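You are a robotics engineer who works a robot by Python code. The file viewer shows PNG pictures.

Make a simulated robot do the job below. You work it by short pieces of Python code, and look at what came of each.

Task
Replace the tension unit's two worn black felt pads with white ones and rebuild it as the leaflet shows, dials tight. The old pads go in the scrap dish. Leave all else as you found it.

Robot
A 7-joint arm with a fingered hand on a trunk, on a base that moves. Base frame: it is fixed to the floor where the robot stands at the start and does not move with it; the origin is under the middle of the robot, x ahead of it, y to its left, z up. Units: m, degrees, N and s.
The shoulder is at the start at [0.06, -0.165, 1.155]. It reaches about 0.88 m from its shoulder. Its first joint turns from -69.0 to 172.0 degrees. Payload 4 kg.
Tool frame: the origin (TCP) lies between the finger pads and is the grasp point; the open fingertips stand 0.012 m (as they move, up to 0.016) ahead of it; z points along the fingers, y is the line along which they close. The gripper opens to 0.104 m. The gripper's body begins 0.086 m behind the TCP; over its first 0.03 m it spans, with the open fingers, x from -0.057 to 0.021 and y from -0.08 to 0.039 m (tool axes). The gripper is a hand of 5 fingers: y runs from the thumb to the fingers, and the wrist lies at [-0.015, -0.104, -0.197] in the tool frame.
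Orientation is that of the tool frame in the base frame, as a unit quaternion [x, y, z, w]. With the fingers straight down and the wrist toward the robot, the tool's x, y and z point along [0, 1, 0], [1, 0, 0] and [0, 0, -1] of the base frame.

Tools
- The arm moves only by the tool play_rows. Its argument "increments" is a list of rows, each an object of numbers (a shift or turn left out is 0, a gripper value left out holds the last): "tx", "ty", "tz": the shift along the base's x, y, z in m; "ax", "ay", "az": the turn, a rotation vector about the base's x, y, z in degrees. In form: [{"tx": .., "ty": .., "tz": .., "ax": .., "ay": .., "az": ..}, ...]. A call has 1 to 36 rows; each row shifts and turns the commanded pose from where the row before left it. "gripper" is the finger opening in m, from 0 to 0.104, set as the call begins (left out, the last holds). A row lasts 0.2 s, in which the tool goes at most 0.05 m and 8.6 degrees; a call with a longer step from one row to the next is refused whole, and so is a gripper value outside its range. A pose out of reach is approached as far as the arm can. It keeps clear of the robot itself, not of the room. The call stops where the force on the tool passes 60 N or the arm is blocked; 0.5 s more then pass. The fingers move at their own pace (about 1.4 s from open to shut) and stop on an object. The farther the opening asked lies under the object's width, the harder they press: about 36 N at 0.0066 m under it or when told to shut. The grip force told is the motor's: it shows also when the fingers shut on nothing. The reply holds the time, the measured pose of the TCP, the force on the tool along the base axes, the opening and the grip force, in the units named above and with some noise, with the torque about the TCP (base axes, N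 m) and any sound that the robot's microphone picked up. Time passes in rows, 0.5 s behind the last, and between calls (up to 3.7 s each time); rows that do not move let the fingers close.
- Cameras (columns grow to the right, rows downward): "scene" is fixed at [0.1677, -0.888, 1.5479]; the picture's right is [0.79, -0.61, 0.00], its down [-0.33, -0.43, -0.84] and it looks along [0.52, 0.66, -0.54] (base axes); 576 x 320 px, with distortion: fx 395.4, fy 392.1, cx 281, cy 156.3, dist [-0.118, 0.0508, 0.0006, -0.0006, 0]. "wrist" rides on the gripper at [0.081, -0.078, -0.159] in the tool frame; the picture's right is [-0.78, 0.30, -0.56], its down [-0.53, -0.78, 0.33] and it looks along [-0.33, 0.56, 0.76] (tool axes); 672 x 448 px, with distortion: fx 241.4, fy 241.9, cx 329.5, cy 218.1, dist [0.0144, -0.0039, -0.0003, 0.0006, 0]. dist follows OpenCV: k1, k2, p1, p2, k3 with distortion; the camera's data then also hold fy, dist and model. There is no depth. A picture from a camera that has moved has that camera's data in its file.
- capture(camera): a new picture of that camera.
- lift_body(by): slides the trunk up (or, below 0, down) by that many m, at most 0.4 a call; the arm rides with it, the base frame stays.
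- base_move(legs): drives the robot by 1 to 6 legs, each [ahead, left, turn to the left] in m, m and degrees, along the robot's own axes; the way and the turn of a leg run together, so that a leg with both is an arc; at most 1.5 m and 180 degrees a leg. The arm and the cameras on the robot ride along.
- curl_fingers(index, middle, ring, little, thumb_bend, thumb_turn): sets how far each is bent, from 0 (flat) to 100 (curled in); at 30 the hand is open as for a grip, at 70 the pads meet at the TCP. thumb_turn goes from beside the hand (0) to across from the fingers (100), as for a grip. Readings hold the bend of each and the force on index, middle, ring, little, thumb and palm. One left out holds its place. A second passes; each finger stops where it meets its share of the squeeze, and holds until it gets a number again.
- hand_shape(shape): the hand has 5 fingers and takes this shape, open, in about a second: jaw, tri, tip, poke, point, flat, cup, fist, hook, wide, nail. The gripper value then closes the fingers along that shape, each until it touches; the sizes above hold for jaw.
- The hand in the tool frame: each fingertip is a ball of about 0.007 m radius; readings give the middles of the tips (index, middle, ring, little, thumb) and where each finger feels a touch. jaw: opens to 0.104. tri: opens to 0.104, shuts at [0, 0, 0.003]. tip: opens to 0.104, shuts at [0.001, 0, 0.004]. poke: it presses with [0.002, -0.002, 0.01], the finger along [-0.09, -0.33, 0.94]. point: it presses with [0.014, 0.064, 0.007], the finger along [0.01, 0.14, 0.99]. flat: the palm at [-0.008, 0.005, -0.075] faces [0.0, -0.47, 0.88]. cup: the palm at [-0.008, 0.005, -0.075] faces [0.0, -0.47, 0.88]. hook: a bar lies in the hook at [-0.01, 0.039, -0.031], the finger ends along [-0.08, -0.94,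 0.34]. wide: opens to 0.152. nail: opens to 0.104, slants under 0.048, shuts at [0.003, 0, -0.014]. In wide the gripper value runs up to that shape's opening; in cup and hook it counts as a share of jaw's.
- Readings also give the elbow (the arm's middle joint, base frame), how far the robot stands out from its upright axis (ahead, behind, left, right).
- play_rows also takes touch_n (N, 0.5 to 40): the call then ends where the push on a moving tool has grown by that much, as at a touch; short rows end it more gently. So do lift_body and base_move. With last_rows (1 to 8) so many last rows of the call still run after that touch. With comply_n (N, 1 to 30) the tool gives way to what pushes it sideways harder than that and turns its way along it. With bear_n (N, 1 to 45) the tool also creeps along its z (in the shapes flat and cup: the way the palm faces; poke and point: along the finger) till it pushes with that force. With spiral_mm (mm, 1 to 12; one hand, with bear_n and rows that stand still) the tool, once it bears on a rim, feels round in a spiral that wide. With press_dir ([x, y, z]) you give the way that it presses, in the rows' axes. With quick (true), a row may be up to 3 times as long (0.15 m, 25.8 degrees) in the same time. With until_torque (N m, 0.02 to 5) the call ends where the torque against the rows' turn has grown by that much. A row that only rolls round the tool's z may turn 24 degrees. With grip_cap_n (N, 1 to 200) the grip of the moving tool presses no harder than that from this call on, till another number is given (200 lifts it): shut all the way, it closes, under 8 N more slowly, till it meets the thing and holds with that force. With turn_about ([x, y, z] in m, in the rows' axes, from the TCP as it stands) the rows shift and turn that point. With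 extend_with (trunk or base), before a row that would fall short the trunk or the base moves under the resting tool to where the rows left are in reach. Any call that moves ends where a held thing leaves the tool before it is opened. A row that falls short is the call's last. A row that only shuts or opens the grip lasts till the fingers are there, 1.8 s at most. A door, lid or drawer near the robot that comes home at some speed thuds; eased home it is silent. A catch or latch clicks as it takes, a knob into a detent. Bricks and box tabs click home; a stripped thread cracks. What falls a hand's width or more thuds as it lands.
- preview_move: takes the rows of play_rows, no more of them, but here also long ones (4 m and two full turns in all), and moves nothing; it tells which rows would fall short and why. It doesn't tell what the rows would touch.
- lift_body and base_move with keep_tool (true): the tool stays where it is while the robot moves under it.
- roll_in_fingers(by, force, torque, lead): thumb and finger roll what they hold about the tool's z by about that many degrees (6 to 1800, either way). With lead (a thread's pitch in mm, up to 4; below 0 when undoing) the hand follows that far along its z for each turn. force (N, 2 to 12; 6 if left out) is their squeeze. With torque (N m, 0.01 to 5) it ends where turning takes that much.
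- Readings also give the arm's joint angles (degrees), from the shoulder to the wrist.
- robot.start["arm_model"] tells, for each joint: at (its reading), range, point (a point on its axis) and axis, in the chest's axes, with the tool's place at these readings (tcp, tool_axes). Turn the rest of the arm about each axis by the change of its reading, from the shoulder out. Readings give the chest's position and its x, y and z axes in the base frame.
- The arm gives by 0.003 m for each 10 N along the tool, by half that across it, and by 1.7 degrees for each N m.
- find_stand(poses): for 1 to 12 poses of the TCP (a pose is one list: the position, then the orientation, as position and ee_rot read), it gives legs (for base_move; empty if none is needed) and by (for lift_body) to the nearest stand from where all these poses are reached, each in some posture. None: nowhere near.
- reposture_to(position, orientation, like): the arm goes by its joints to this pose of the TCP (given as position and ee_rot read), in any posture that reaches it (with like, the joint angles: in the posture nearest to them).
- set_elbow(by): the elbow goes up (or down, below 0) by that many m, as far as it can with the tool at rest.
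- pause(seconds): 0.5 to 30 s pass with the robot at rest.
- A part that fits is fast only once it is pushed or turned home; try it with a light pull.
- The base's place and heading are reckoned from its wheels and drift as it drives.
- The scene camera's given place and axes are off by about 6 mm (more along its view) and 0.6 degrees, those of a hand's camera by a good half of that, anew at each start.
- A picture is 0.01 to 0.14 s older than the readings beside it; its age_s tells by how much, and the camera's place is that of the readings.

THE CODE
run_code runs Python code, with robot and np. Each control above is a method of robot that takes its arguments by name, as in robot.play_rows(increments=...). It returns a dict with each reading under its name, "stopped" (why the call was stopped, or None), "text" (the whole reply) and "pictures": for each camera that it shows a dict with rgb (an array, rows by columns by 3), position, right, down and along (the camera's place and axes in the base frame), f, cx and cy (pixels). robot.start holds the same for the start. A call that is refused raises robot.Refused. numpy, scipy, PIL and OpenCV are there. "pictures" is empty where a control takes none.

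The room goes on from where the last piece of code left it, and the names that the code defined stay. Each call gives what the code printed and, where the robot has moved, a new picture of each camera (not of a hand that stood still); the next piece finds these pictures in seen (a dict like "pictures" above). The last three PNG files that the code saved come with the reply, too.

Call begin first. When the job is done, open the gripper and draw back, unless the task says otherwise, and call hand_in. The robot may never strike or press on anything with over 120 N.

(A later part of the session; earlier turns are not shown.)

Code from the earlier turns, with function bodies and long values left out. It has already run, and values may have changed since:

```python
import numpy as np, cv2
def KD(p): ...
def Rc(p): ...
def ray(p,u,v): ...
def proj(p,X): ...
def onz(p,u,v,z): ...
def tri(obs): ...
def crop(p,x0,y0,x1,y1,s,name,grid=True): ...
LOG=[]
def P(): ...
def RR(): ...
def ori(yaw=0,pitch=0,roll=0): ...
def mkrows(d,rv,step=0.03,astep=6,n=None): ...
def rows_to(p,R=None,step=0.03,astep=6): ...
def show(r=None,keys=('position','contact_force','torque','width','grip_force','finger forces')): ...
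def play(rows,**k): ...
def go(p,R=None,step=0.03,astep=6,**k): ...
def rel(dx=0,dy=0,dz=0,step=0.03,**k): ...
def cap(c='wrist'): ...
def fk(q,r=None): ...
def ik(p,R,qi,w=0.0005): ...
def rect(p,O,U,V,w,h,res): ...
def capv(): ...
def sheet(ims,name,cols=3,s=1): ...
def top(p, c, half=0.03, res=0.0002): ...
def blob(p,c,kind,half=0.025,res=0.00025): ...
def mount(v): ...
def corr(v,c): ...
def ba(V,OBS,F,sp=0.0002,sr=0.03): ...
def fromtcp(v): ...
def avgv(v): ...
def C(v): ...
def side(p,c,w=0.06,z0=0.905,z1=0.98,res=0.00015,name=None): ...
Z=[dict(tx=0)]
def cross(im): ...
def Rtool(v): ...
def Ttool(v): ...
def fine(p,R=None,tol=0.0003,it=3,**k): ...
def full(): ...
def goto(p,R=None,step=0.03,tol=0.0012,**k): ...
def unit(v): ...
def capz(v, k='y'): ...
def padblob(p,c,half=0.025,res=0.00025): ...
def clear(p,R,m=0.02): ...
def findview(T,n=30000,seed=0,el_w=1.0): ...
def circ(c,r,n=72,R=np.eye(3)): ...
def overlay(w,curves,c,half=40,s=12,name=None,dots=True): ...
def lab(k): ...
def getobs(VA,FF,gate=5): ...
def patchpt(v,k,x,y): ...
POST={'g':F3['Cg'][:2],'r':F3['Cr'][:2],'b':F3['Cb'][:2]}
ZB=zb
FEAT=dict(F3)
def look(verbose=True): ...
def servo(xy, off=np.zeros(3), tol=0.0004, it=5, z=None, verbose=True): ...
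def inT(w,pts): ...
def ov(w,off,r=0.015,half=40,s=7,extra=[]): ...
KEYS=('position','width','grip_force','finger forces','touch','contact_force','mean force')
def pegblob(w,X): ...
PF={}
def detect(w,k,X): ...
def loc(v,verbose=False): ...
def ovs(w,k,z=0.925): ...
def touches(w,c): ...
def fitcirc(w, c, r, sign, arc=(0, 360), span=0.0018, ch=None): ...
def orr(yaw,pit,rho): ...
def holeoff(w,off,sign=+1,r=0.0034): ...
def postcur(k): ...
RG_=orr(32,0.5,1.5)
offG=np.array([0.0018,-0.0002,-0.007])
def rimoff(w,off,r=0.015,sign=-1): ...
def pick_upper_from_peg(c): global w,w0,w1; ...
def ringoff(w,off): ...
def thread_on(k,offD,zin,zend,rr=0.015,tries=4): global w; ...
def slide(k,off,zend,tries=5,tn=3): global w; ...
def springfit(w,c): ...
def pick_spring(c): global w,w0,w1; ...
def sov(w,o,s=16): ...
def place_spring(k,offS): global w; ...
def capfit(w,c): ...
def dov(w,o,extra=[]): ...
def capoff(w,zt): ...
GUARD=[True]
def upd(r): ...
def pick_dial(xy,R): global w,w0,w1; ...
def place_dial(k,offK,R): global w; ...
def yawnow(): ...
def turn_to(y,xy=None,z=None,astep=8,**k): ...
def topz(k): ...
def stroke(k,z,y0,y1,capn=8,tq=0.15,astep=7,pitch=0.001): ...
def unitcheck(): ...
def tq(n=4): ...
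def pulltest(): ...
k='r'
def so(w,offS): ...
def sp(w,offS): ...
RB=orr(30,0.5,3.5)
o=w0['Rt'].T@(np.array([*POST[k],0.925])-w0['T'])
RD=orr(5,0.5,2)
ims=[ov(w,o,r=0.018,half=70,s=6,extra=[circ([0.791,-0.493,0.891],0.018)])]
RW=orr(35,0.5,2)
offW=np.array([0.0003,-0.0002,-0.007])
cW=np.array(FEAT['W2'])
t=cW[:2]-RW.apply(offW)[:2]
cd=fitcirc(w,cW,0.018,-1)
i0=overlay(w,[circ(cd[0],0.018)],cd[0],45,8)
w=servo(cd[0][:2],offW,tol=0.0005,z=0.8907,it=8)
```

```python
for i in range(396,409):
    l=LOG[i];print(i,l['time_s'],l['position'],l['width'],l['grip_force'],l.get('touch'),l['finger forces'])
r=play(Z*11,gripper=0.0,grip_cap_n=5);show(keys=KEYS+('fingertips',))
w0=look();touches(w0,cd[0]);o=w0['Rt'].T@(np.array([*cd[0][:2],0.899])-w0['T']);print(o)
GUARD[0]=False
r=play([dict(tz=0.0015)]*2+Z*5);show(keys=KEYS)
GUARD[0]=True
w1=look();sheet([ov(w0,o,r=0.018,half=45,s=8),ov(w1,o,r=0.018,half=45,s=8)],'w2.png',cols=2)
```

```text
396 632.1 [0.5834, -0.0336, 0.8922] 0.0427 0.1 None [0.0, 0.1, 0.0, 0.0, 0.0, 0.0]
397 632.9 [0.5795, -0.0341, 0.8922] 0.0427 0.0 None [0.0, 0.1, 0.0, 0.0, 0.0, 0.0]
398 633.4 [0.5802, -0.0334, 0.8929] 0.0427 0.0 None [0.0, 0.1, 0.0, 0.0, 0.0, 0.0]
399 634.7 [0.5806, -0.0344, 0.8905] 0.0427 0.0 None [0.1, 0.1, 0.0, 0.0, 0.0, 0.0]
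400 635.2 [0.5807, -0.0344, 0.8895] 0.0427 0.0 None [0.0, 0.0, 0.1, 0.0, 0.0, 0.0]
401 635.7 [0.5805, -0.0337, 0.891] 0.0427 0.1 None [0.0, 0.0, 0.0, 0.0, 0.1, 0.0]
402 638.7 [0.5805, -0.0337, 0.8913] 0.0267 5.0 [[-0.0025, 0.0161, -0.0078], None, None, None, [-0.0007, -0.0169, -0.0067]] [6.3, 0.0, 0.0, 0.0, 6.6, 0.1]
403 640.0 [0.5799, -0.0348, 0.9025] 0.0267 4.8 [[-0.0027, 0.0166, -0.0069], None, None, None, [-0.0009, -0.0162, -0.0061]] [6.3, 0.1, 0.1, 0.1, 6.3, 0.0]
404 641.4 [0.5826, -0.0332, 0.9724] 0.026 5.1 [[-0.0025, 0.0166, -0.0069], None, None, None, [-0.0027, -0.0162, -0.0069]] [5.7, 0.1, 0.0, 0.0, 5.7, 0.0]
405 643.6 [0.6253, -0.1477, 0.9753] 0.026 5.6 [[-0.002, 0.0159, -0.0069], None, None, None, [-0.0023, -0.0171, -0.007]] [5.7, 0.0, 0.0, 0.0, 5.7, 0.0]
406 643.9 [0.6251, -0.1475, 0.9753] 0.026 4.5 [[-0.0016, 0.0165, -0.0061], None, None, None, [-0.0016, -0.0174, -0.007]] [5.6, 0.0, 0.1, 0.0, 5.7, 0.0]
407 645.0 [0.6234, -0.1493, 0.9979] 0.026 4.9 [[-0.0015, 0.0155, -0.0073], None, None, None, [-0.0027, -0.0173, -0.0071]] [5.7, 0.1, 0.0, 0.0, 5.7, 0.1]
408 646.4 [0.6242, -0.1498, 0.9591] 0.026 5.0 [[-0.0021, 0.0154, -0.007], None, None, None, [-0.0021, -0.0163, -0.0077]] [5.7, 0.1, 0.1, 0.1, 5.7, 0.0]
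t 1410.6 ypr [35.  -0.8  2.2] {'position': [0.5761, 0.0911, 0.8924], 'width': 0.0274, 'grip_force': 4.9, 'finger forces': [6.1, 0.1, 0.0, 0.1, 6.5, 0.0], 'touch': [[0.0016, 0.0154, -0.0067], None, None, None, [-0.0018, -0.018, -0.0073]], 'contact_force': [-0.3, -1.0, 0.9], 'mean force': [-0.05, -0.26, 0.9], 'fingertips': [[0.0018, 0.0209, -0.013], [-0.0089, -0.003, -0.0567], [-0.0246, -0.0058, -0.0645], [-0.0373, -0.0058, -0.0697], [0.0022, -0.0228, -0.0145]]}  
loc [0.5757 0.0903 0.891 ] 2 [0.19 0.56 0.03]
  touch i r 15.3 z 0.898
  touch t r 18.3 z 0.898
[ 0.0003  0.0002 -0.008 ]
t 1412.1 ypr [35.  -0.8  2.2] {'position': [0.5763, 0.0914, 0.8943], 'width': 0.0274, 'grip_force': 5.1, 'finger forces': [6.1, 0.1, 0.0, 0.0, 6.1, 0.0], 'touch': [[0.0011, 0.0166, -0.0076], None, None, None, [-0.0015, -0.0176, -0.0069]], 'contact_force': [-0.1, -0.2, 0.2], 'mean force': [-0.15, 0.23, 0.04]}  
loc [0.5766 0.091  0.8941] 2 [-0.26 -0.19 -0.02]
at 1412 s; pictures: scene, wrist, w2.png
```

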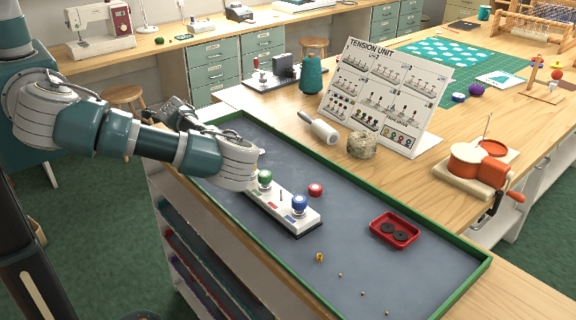

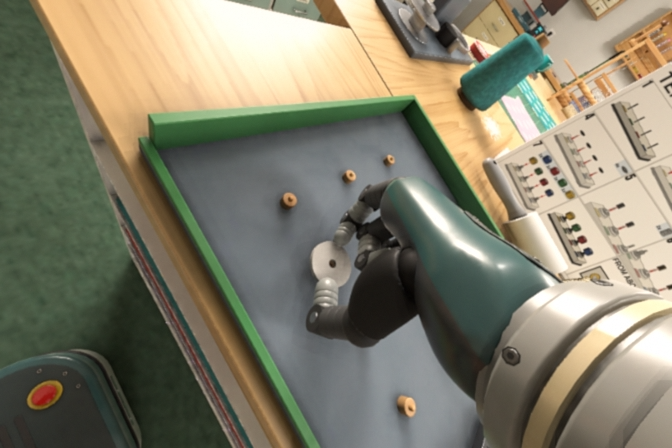

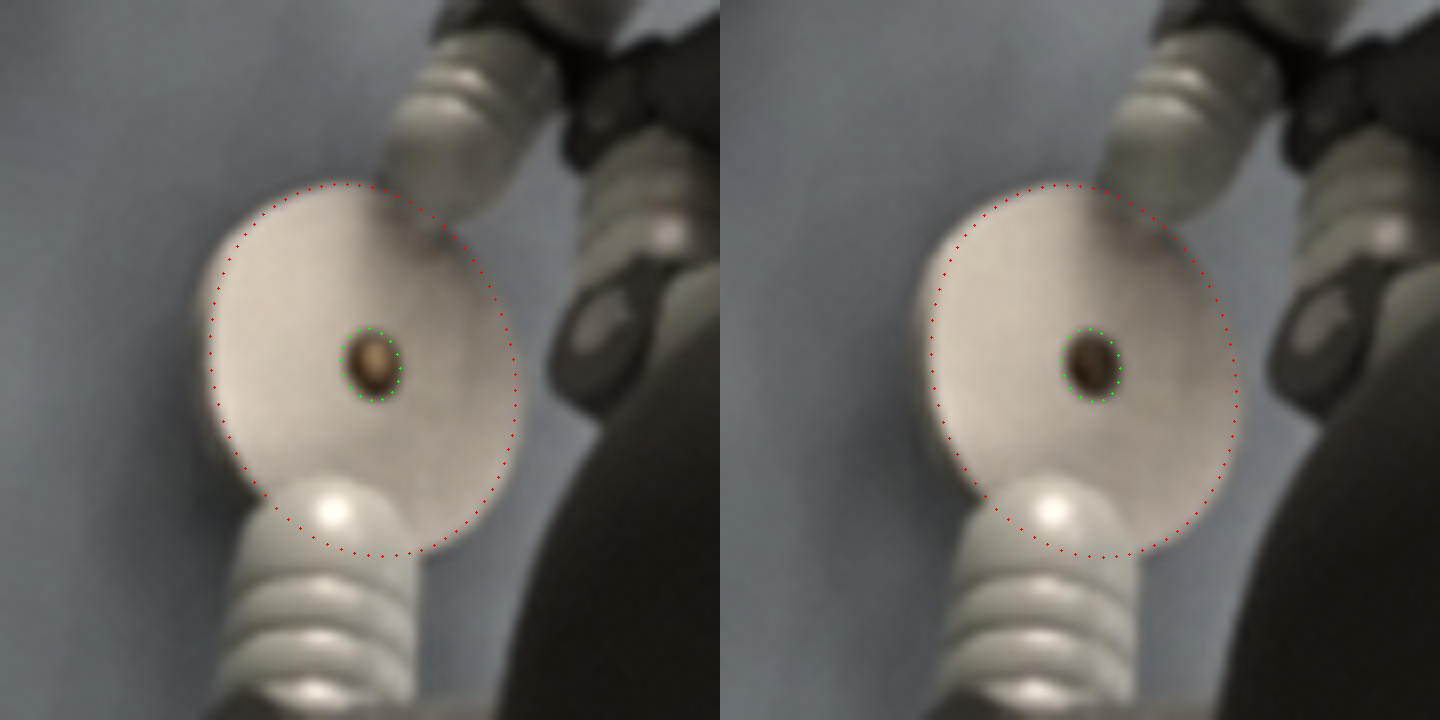

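```python
GUARD[0]=False
r=rel(dz=-0.003,step=0.001,touch_n=1.8);play(Z*5,gripper=0.036);GUARD[0]=True
w=look();cd=fitcirc(w,[*cd[0][:2],0.8995],0.018,-1);print(cd)
w=servo(cd[0][:2],offW,tol=0.0004,z=0.8898,it=10);show(keys=KEYS)
r=play(Z*10,gripper=0.0,grip_cap_n=5.5);show(keys=KEYS+('fingertips',))
w0=look();touches(w0,cd[0]);o=w0['Rt'].T@(np.array([*cd[0][:2],0.899])-w0['T']);print(o)
r=play([dict(tz=0.0015)]*6+Z*5);show(keys=KEYS)
w1=look();oh=holeoff(w1,o);sheet([ov(w0,o,r=0.018,half=45,s=8),ov(w1,oh,r=0.018,half=45,s=8)],'w2.png',cols=2)
```

```text
loc [0.5755 0.0902 0.8909] 2 [0.02 0.24 0.03]
(array([0.5754, 0.0902, 0.8995]), np.float64(0.018081363043747557), 51)
  err mm [ 0.07  0.21 -1.11] 2
  err mm [-0.5   0.02 -0.37] 2
  err mm [-0.38 -0.54  0.18] 2
  err mm [ 1.31  0.62 -1.04] 2
  err mm [-0.72  0.15  0.04] 2
  err mm [-0.7   0.02 -0.04] 2
  err mm [ 0.9   0.38 -0.26] 2
  err mm [ 0.97  0.5  -0.09] 2
  err mm [-1.32  0.2   0.94] 2
  err mm [-0.54 -0.16  0.55] 2
  err mm [-0.75 -0.26  0.42] 2
t 1419.9 ypr [35.  -0.8  2.2] {'position': [0.5768, 0.0902, 0.8894], 'width': 0.0368, 'grip_force': 0.1, 'finger forces': [0.1, 0.0, 0.0, 0.1, 0.0, 0.1], 'touch': None, 'contact_force': [-0.4, -0.6, 0.3], 'mean force': None}  
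t 1422.5 ypr [35.  -0.8  2.2] {'position': [0.5768, 0.0902, 0.8895], 'width': 0.0279, 'grip_force': 5.7, 'finger forces': [6.6, 0.1, 0.1, 0.0, 6.4, 0.1], 'touch': [[-0.0016, 0.0161, -0.008], None, None, None, [-0.0024, -0.0174, -0.0066]], 'contact_force': [-0.4, 0.4, 0.4], 'mean force': [0.15, -0.03, 0.54], 'fingertips': [[0.0021, 0.0216, -0.0134], [-0.0097, -0.0024, -0.0577], [-0.0248, -0.0049, -0.0646], [-0.0369, -0.0062, -0.0695], [0.0021, -0.0223, -0.0144]]}  
loc [0.5763 0.0906 0.8895] 2 [-0.12 -0.32 -0.06]
  touch i r 17.1 z 0.8976
  touch t r 16.7 z 0.8957
[ 0.0007 -0.0009 -0.0095]
t 1424.8 ypr [35.1 -0.8  2.1] {'position': [0.5765, 0.091, 0.8995], 'width': 0.0276, 'grip_force': 4.9, 'finger forces': [6.3, 0.1, 0.1, 0.0, 6.2, 0.1], 'touch': [[-0.0024, 0.0169, -0.0075], None, None, None, [-0.0023, -0.0166, -0.0075]], 'contact_force': [-0.7, -0.6, -0.2], 'mean force': [0.14, -0.14, 0.03]}  
loc [0.5759 0.0911 0.8993] 2 [-0.12 -0.12 -0.02]
hole [ 0.0008  0.0004 -0.0095] 0.0033 72
at 1425 s; pictures: scene, wrist, w2.png
```

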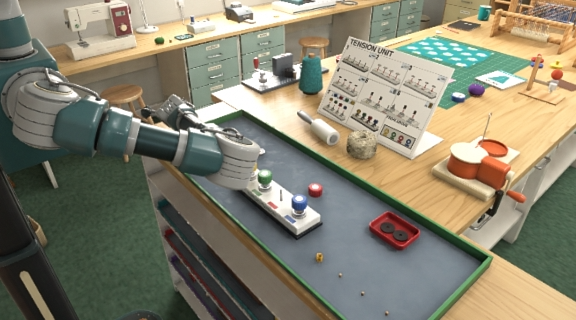

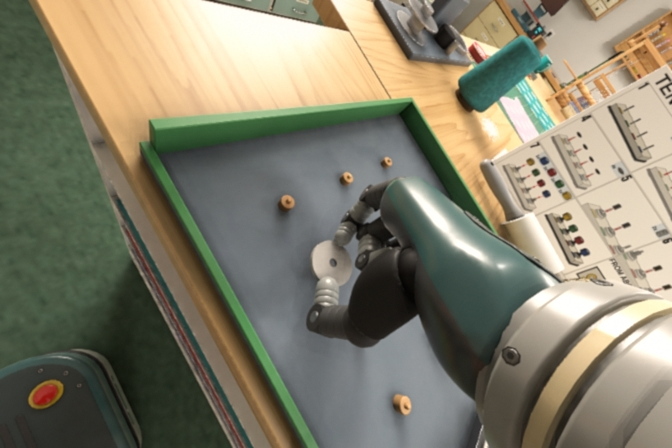

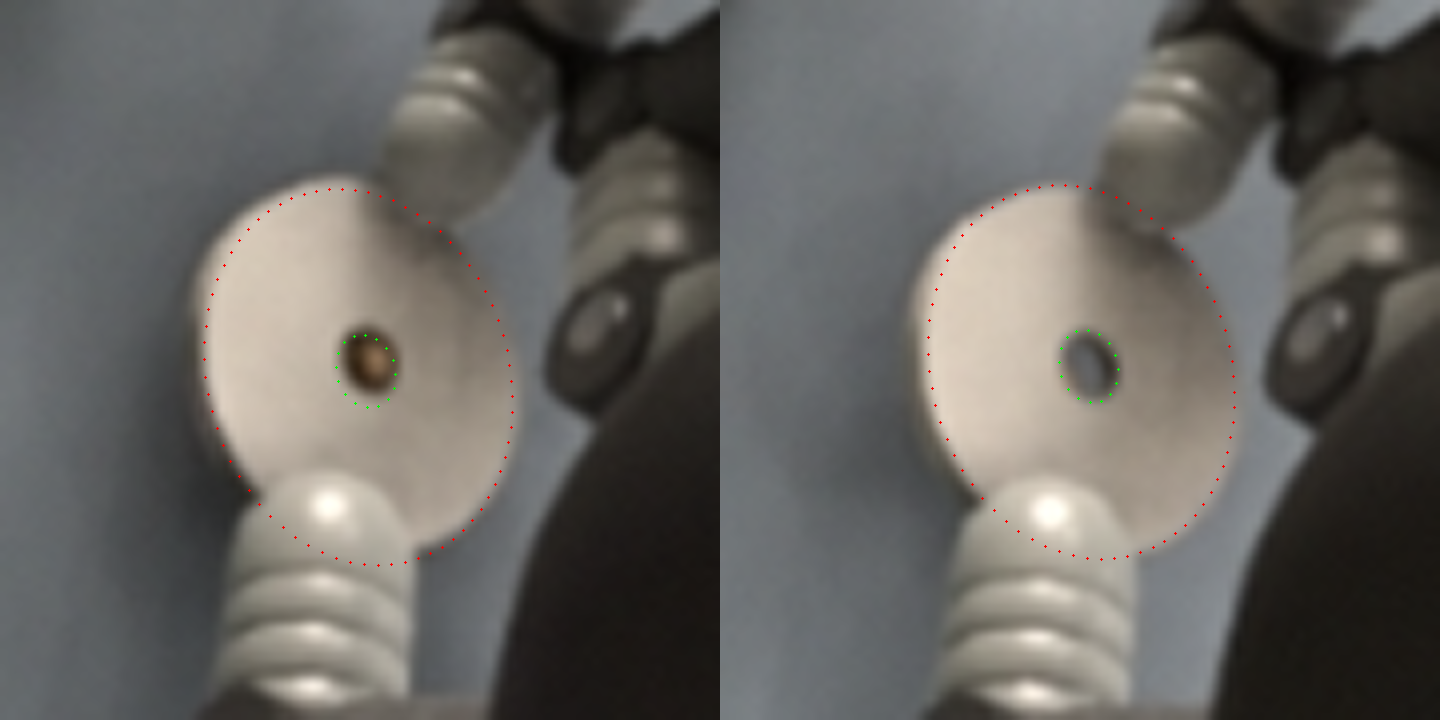

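```python
rel(dz=0.095,step=0.01)
go([0.60,-0.05,0.995],RW,step=0.015);play(Z*2)
w=look();oh=holeoff(w,oh);ims=[ov(w,oh,r=0.018,half=35,s=10)]
t=POST[k]-RW.apply(oh)[:2]
go([*t,0.995],RW,step=0.015);goto([*t,0.962],RW,step=0.008);show(keys=KEYS)
w=servo(POST[k],oh,tol=0.0004,z=0.956,it=10)
ims.append(ov(w,oh,r=0.018,half=35,s=10,extra=postcur(k)))
sheet(ims,'w2.png',cols=2)
```

```text
loc [ 0.5997 -0.0508  0.9942] 8 [ 0.12 -0.13 -0.69]
hole [ 0.0013 -0.     -0.0095] 0.0035 68
t 1436.3 ypr [35.1 -0.6  1.9] {'position': [0.6302, -0.2806, 0.9628], 'width': 0.0274, 'grip_force': 5.8, 'finger forces': [5.9, 0.0, 0.1, 0.1, 5.8, 0.0], 'touch': [[-0.0024, 0.0159, -0.008], None, None, None, [-0.0012, -0.0168, -0.0071]], 'contact_force': [-0.7, -0.2, -1.0], 'mean force': None}  
  err mm [ 0.63 -0.03 -6.02] 7
  err mm [0.2  0.08 1.73] 5
  err mm [-0.09 -0.48 -0.38] 5
  err mm [-0.21 -0.22 -0.6 ] 6
  err mm [0.98 0.72 0.  ] 5
  err mm [0.93 0.06 0.27] 6
  err mm [-0.74 -1.21  0.53] 5
  err mm [-1.03  0.69 -0.63] 6
  err mm [0.21 0.08 0.13] 5
at 1441 s; pictures: scene, wrist, w2.png
```

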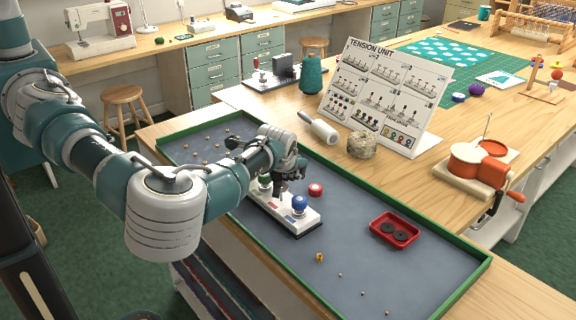

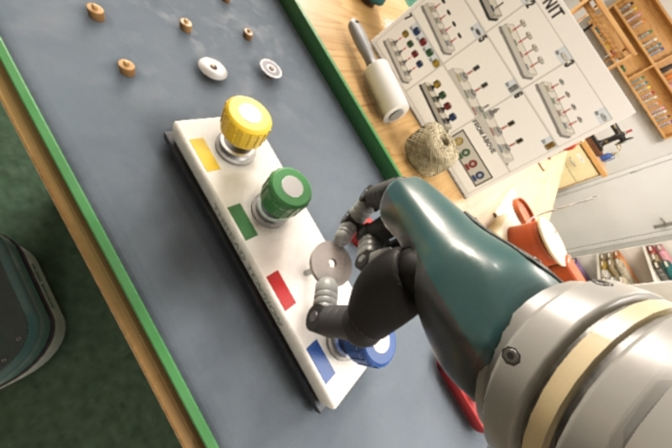

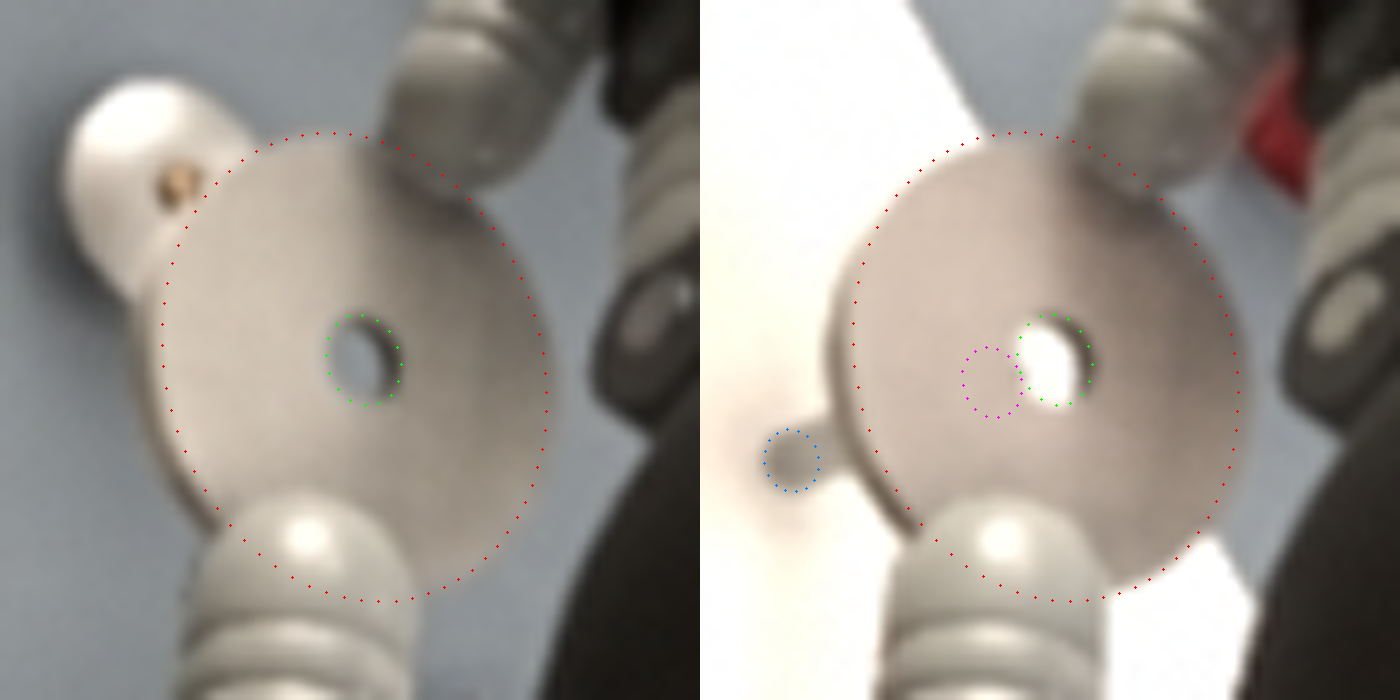

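```python
r=rel(dz=-0.012,step=0.001,touch_n=1.6);show(keys=KEYS)
w=look();print((inT(w,oh)[0][:2]-POST[k])*1000)
sheet([ov(w,oh,r=0.018,half=35,s=10,extra=postcur(k))],'w2.png',cols=1)
```

```text
t 1443.0 ypr [35.1 -0.6  1.9] {'position': [0.6314, -0.2814, 0.9522], 'width': 0.0274, 'grip_force': 5.3, 'finger forces': [5.6, 0.0, 0.0, 0.0, 5.7, 0.1], 'touch': [[-0.0012, 0.0161, -0.0077], None, None, None, [-0.0017, -0.0174, -0.0068]], 'contact_force': [-0.4, -0.7, 1.3], 'mean force': None} STOP: stopped in row 7: the force on the tool changed by as much as was asked; the commanded pose now lies on the row's line, as far along as the tool got
loc [ 0.6306 -0.2811  0.9518] 5 [-0.5   0.38 -0.43]
[ 0.7518 -0.3755]
at 1443 s; pictures: scene, wrist, w2.png
```

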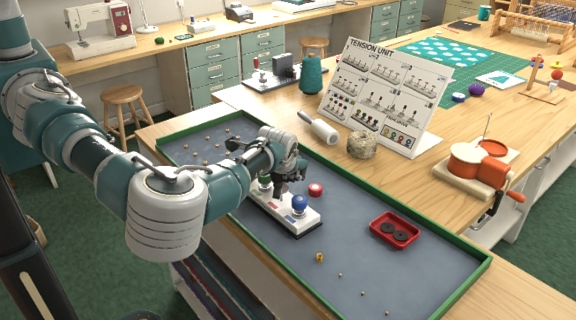

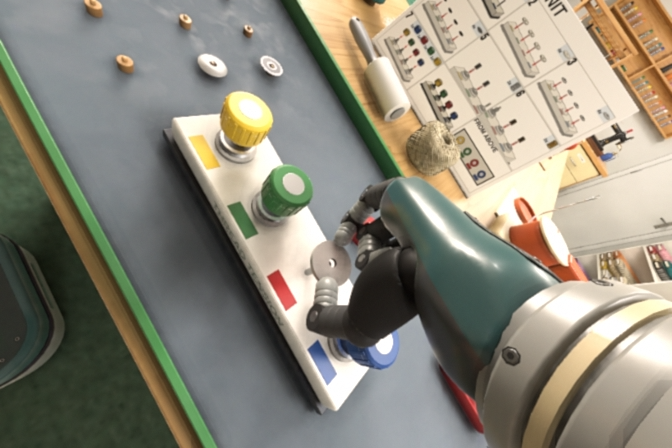

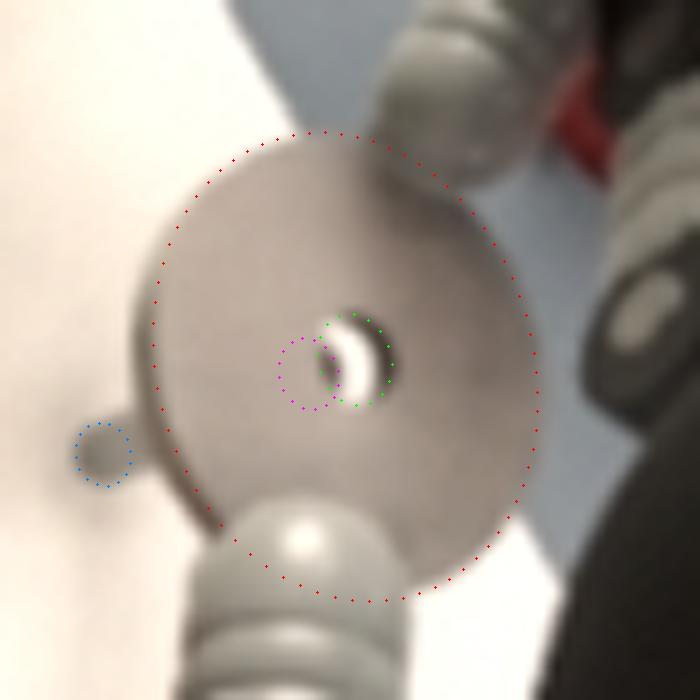

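```python
e=inT(w,oh)[0][:2]-POST[k]
play([dict(tx=float(-e[0]),ty=float(-e[1]))]+Z*2);w=look(False)
print((inT(w,oh)[0][:2]-POST[k])*1000,w['T'][2])
for i in range(5):
    r=rel(dz=0.944-w['T'][2],step=0.001,touch_n=1.8)
    w=look(False);e=(inT(w,oh)[0][:2]-POST[k]);print('z',w['T'][2].round(4),'off mm',(e*1000).round(2),r['contact_force'],r['width'],r['stopped'])
    if not r['stopped']: break
    play([dict(tx=float(-e[0]),ty=float(-e[1]))]+Z*2);w=look(False)
sheet([ov(w,oh,r=0.018,half=35,s=10,extra=postcur(k))],'w2.png',cols=1)
```

```text
[-0.6634  0.7163] 0.9509546708562719
z 0.9479 off mm [-1.06  0.97] [-0.8, -3.0, 1.0] 0.0265 stopped in row 5: the force on the tool changed by as much as was asked; the commanded pose now lies on the row's line, as far along as the tool got
z 0.9478 off mm [-0.31 -0.63] [-0.7, 1.8, -0.4] 0.0264 stopped in row 4: the force on the tool changed by as much as was asked; the commanded pose now lies on the row's line, as far along as the tool got
z 0.9432 off mm [ 0.15 -0.42] [-1.7, 0.5, 1.4] 0.0264 None
at 1450 s; pictures: scene, wrist, w2.png
```

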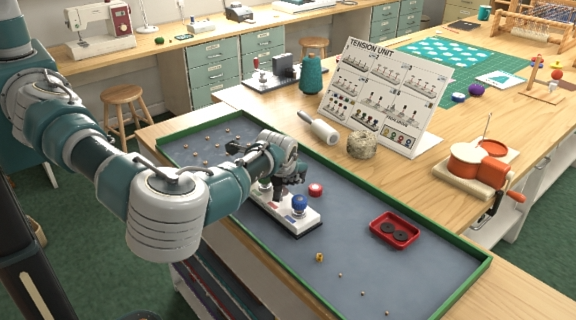

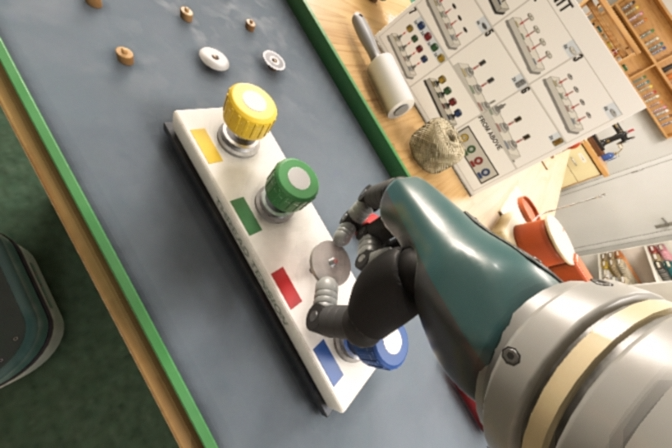

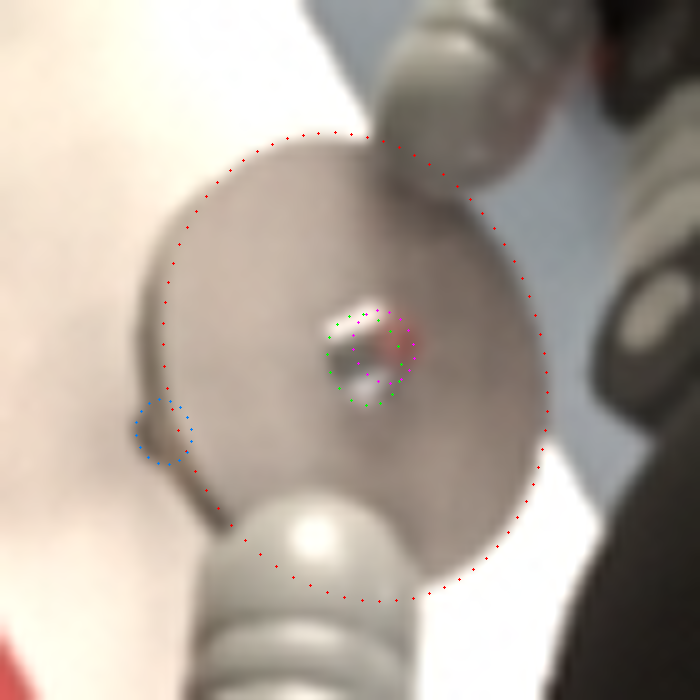

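```python
GUARD[0]=False
ok=slide(k,oh,0.9175,tries=6);show(keys=KEYS);print(ok)
w=look();ims=[ov(w,oh,r=0.018,half=40,s=9,extra=postcur(k))]
if w['T'][2]<0.921:
    play(Z*6,gripper=0.038);show(keys=KEYS)
    rel(dz=0.015,step=0.004);rel(dz=0.035,step=0.008);w=look();ims.append(overlay(w,[circ([*POST[k],0.925],0.018),circ([*POST[k],ZB],0.018)],[*POST[k],0.93],40,9))
GUARD[0]=True
sheet(ims,'w2.png',cols=2)
```

```text
z 0.9432 off mm [ 0.21 -0.4 ] [-1.7, 0.5, 1.4] 0.0264
z 0.9173 off mm [-0.16  0.12] [-2.2, -1.2, 1.3] 0.0267
t 1452.7 ypr [35.  -0.7  1.7] {'position': [0.6303, -0.2809, 0.9168], 'width': 0.0267, 'grip_force': 5.9, 'finger forces': [5.3, 0.1, 0.0, 0.1, 6.4, 0.1], 'touch': [[-0.001, 0.0159, -0.0062], None, None, None, [-0.0015, -0.0162, -0.0065]], 'contact_force': [-2.2, -1.2, 1.3], 'mean force': None}  
True
loc [ 0.6297 -0.2806  0.9173] 4 [ 0.12 -0.12 -0.98]
t 1454.9 ypr [35.  -0.6  1.8] {'position': [0.6305, -0.2805, 0.9164], 'width': 0.0379, 'grip_force': 0.2, 'finger forces': [0.0, 0.0, 0.0, 0.0, 0.0, 0.1], 'touch': None, 'contact_force': [0.9, -0.5, 0.7], 'mean force': [-0.22, -0.3, 0.27]}  
loc [ 0.6304 -0.2824  0.9679] 7 [-0.34  0.08 -0.52]
at 1458 s; pictures: scene, wrist, w2.png
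```

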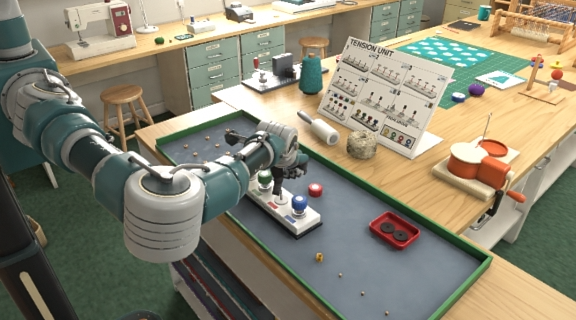

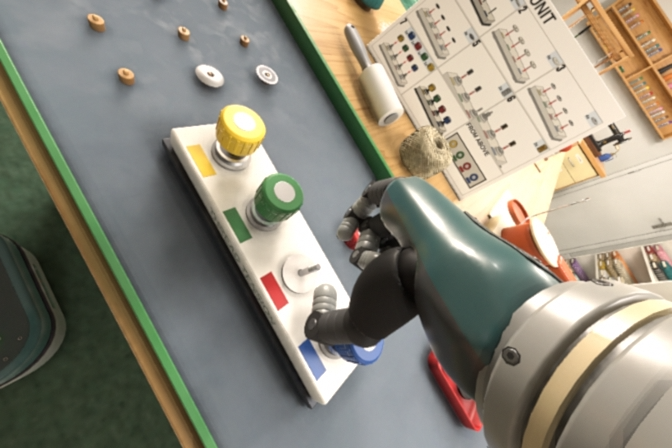

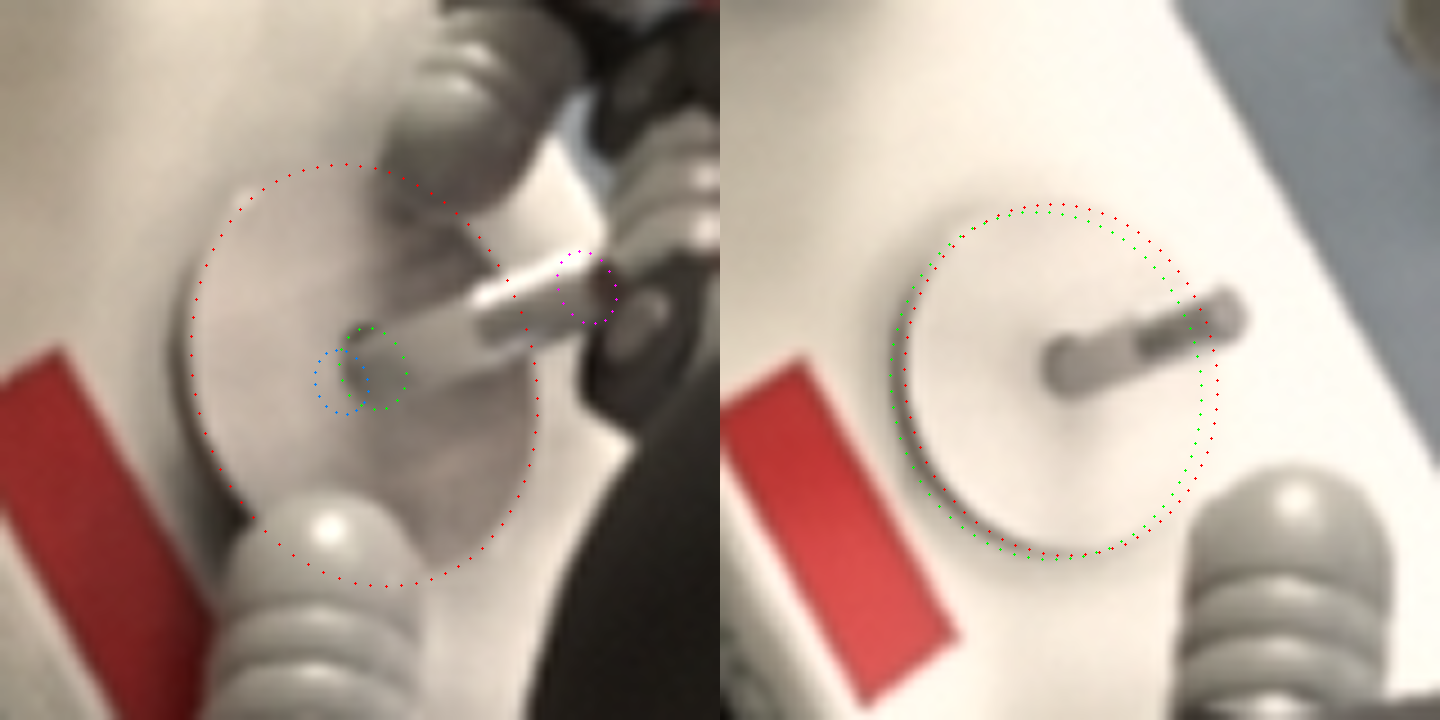

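```python
rel(dz=0.035,step=0.015)
c=np.array(PF['b0'])
t=c[:2]-RG_.apply(offG)[:2]
go([*t,1.0],RG_,step=0.025);goto([*t,0.912],RG_,step=0.015)
w=look();cd=fitcirc(w,[*c[:2],0.896],0.015,-1);cd=fitcirc(w,cd[0],0.015,-1);print(cd,c)
i1=overlay(w,[circ(cd[0],0.015)],cd[0],35,9)
play(Z*3,gripper=0.034)
rel(dz=-0.018,step=0.005,touch_n=2);show(keys=KEYS)
w=servo(cd[0][:2],offG,tol=0.0005,z=0.8873,it=8)
r=play(Z*10,gripper=0.0,grip_cap_n=4.5);show(keys=KEYS+('fingertips',))
w0=look();touches(w0,cd[0]);o=w0['Rt'].T@(np.array([*cd[0][:2],0.896])-w0['T']);print(o)
r=play([dict(tz=0.002)]*6+Z*4);show(keys=KEYS)
w1=look();offD=rimoff(w1,np.array([o[0],o[1],-0.008]))
sheet([i1,ov(w1,offD,half=35,s=9)],'w2.png',cols=2)
```

```text
loc [ 0.6613 -0.0313  0.9131] 7 [-0.46 -0.14 -0.48]
(array([ 0.6609, -0.0321,  0.896 ]), np.float64(0.015067493323763467), 64) [ 0.6609 -0.0306  0.8924]
t 1466.1 ypr [31.9 -0.3  1.8] {'position': [0.6621, -0.0305, 0.8952], 'width': 0.0346, 'grip_force': 0.2, 'finger forces': [0.0, 0.0, 0.0, 0.1, 0.1, 0.0], 'touch': None, 'contact_force': [0.2, 0.5, 0.4], 'mean force': None}  
  err mm [ 0.31 -2.78 -8.15] 7
  err mm [ 0.26  0.01 -0.23] 7
t 1469.6 ypr [31.9 -0.3  1.8] {'position': [0.6629, -0.0341, 0.8877], 'width': 0.022, 'grip_force': 4.4, 'finger forces': [5.1, 0.1, 0.0, 0.1, 5.3, 0.0], 'touch': [[-0.0016, 0.0127, -0.0074], None, None, None, [-0.0008, -0.0144, -0.0068]], 'contact_force': [-0.5, 0.4, 1.5], 'mean force': [-0.13, 0.55, 0.72], 'fingertips': [[0.0032, 0.0181, -0.0126], [-0.0082, -0.003, -0.0549], [-0.0246, -0.0059, -0.0632], [-0.0358, -0.0068, -0.0672], [0.0017, -0.0198, -0.0147]]}  
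loc [ 0.6618 -0.0333  0.8879] 7 [-0.32 -0.64 -0.71]
  touch i r 13.2 z 0.8953
  touch t r 14.5 z 0.8946
[ 0.0018 -0.0001 -0.008 ]
t 1471.7 ypr [31.9 -0.3  1.8] {'position': [0.6617, -0.0331, 0.8992], 'width': 0.0219, 'grip_force': 4.4, 'finger forces': [4.8, 0.0, 0.0, 0.1, 4.8, 0.1], 'touch': [[-0.0016, 0.0131, -0.0071], None, None, None, [-0.0014, -0.0149, -0.007]], 'contact_force': [0.9, 1.0, -0.3], 'mean force': [-0.24, -0.05, 0.17]}  
loc [ 0.6625 -0.0331  0.8988] 7 [0.3  0.07 0.37]
rim [ 0.0019 -0.0004 -0.008 ] 0.0154 42
at 1472 s; pictures: scene, wrist, w2.png
```

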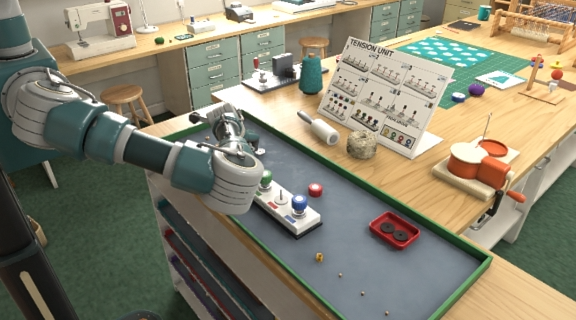

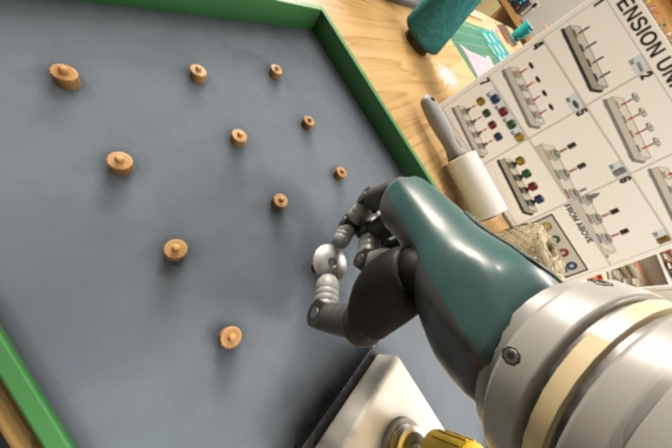

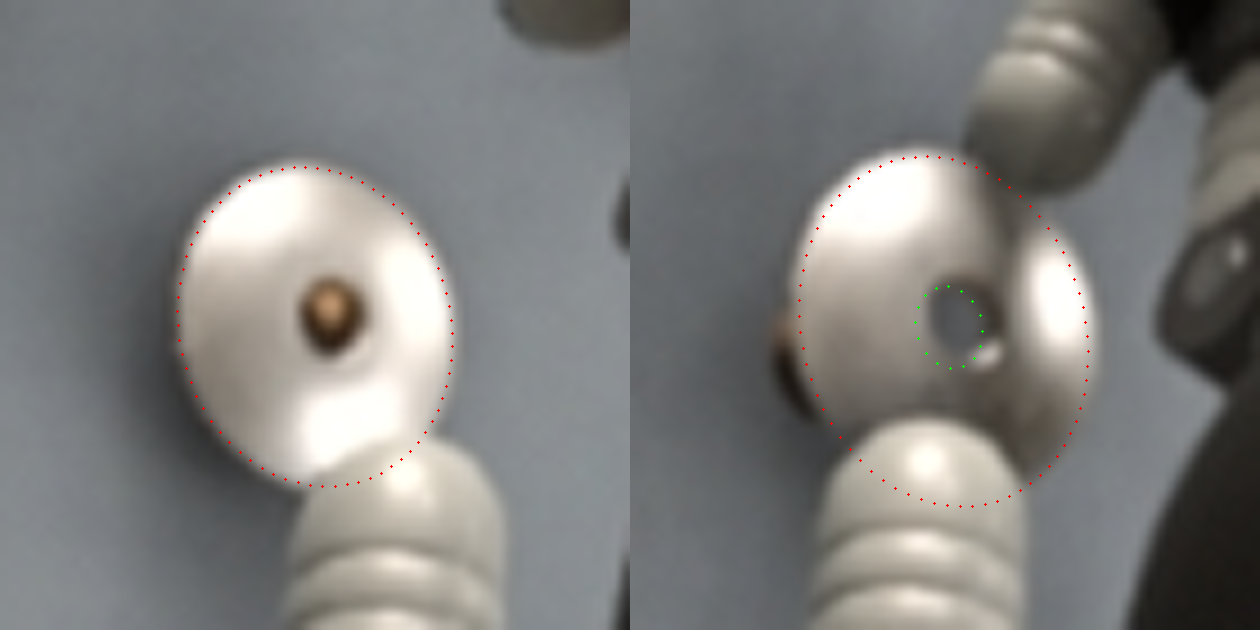

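```python
offD=np.array([0.002,-0.0001,-0.008])
rel(dz=0.097,step=0.01)
t=POST[k]-RG_.apply(offD)[:2]
go([*t,0.996],RG_,step=0.015);goto([*t,0.962],RG_,step=0.008);show(keys=KEYS)
w=servo(POST[k],offD,tol=0.0004,z=0.9545,it=10)
i0=ov(w,offD,half=35,s=10,extra=postcur(k))
r=rel(dz=0.9435-w['T'][2],step=0.001,touch_n=1.8)
w=look(False);e=(inT(w,offD)[0][:2]-POST[k]);print('z',w['T'][2].round(4),'off mm',(e*1000).round(2),r['contact_force'],r['width'],r['stopped'])
sheet([i0,ov(w,offD,half=35,s=10,extra=postcur(k))],'w2.png',cols=2)
```

```text
t 1480.1 ypr [32.4 -0.8  1.6] {'position': [0.6302, -0.2808, 0.9625], 'width': 0.0219, 'grip_force': 4.7, 'finger forces': [4.8, 0.0, 0.0, 0.0, 4.8, 0.0], 'touch': [[-0.0024, 0.013, -0.0071], None, None, None, [-0.0013, -0.0153, -0.0065]], 'contact_force': [0.8, 0.2, -0.3], 'mean force': None}  
  err mm [ 0.17  0.47 -8.  ] 7
  err mm [-0.26 -0.41 -0.5 ] 7
  err mm [-0.17 -0.35 -0.69] 7
  err mm [-0.12 -0.07  0.07] 6
z 0.942 off mm [0.31 0.21] [0.1, 1.2, 0.5] 0.0223 None
at 1484 s; pictures: scene, wrist, w2.png
```

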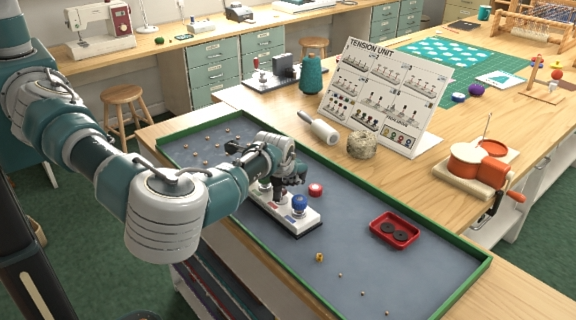

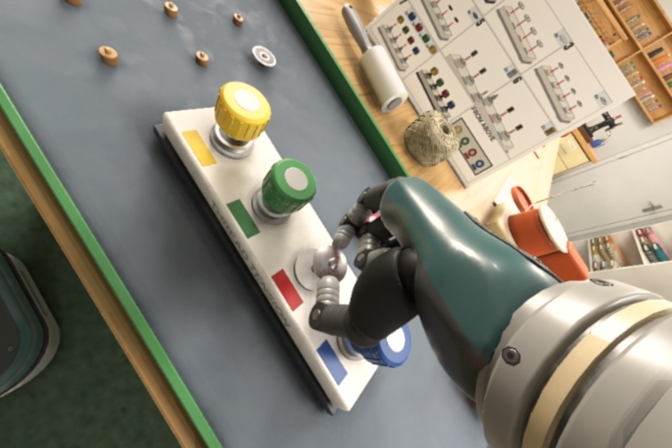

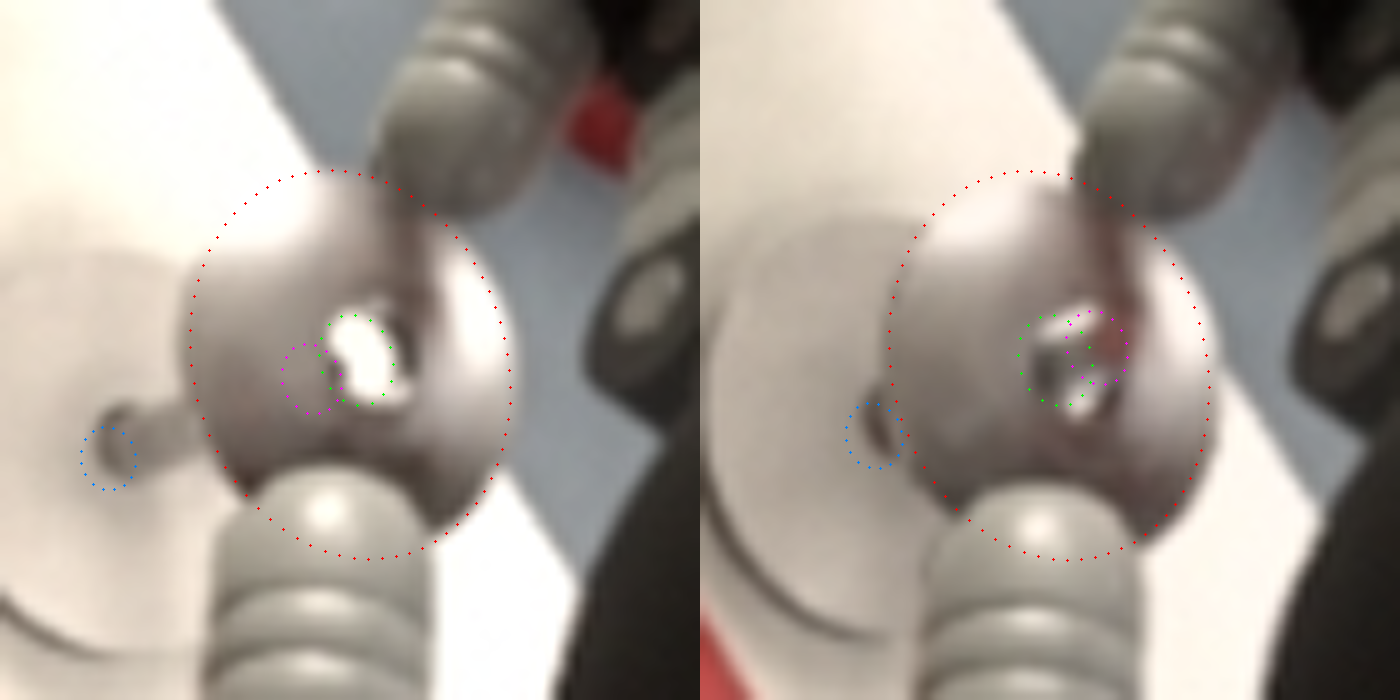

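```python
GUARD[0]=False
ok=slide(k,offD,0.919,tries=6);show(keys=KEYS);print(ok)
w=look();ims=[ov(w,offD,half=40,s=9,extra=postcur(k))]
if w['T'][2]<0.9215:
    play(Z*6,gripper=0.036);show(keys=KEYS)
    rel(dz=0.015,step=0.004);rel(dz=0.035,step=0.008);w=look();ims.append(overlay(w,[circ([*POST[k],0.9255],0.015),circ([*POST[k],0.925],0.018)],[*POST[k],0.93],40,9))
GUARD[0]=True
sheet(ims,'w2.png',cols=2)
```

```text
z 0.9421 off mm [0.23 0.19] [0.1, 1.2, 0.5] 0.0223
z 0.9198 off mm [0.18 0.25] [-0.1, -0.1, -0.2] 0.0228
t 1487.0 ypr [32.4 -0.9  1.7] {'position': [0.6307, -0.2812, 0.9198], 'width': 0.0228, 'grip_force': 4.5, 'finger forces': [5.6, 0.0, 0.0, 0.0, 5.7, 0.0], 'touch': [[-0.002, 0.0131, -0.0078], None, None, None, [-0.0005, -0.0154, -0.006]], 'contact_force': [-0.1, -0.1, -0.2], 'mean force': None}  
True
loc [ 0.6305 -0.2811  0.9199] 5 [-0.13  0.08 -0.61]
t 1489.2 ypr [32.4 -0.8  1.6] {'position': [0.631, -0.2812, 0.9201], 'width': 0.035, 'grip_force': 0.2, 'finger forces': [0.0, 0.0, 0.0, 0.0, 0.0, 0.1], 'touch': None, 'contact_force': [-0.8, 0.0, 0.2], 'mean force': [0.14, -0.06, -0.03]}  
loc [ 0.6294 -0.2821  0.9696] 8 [-0.66  0.29 -0.63]
at 1492 s; pictures: scene, wrist, w2.png
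```

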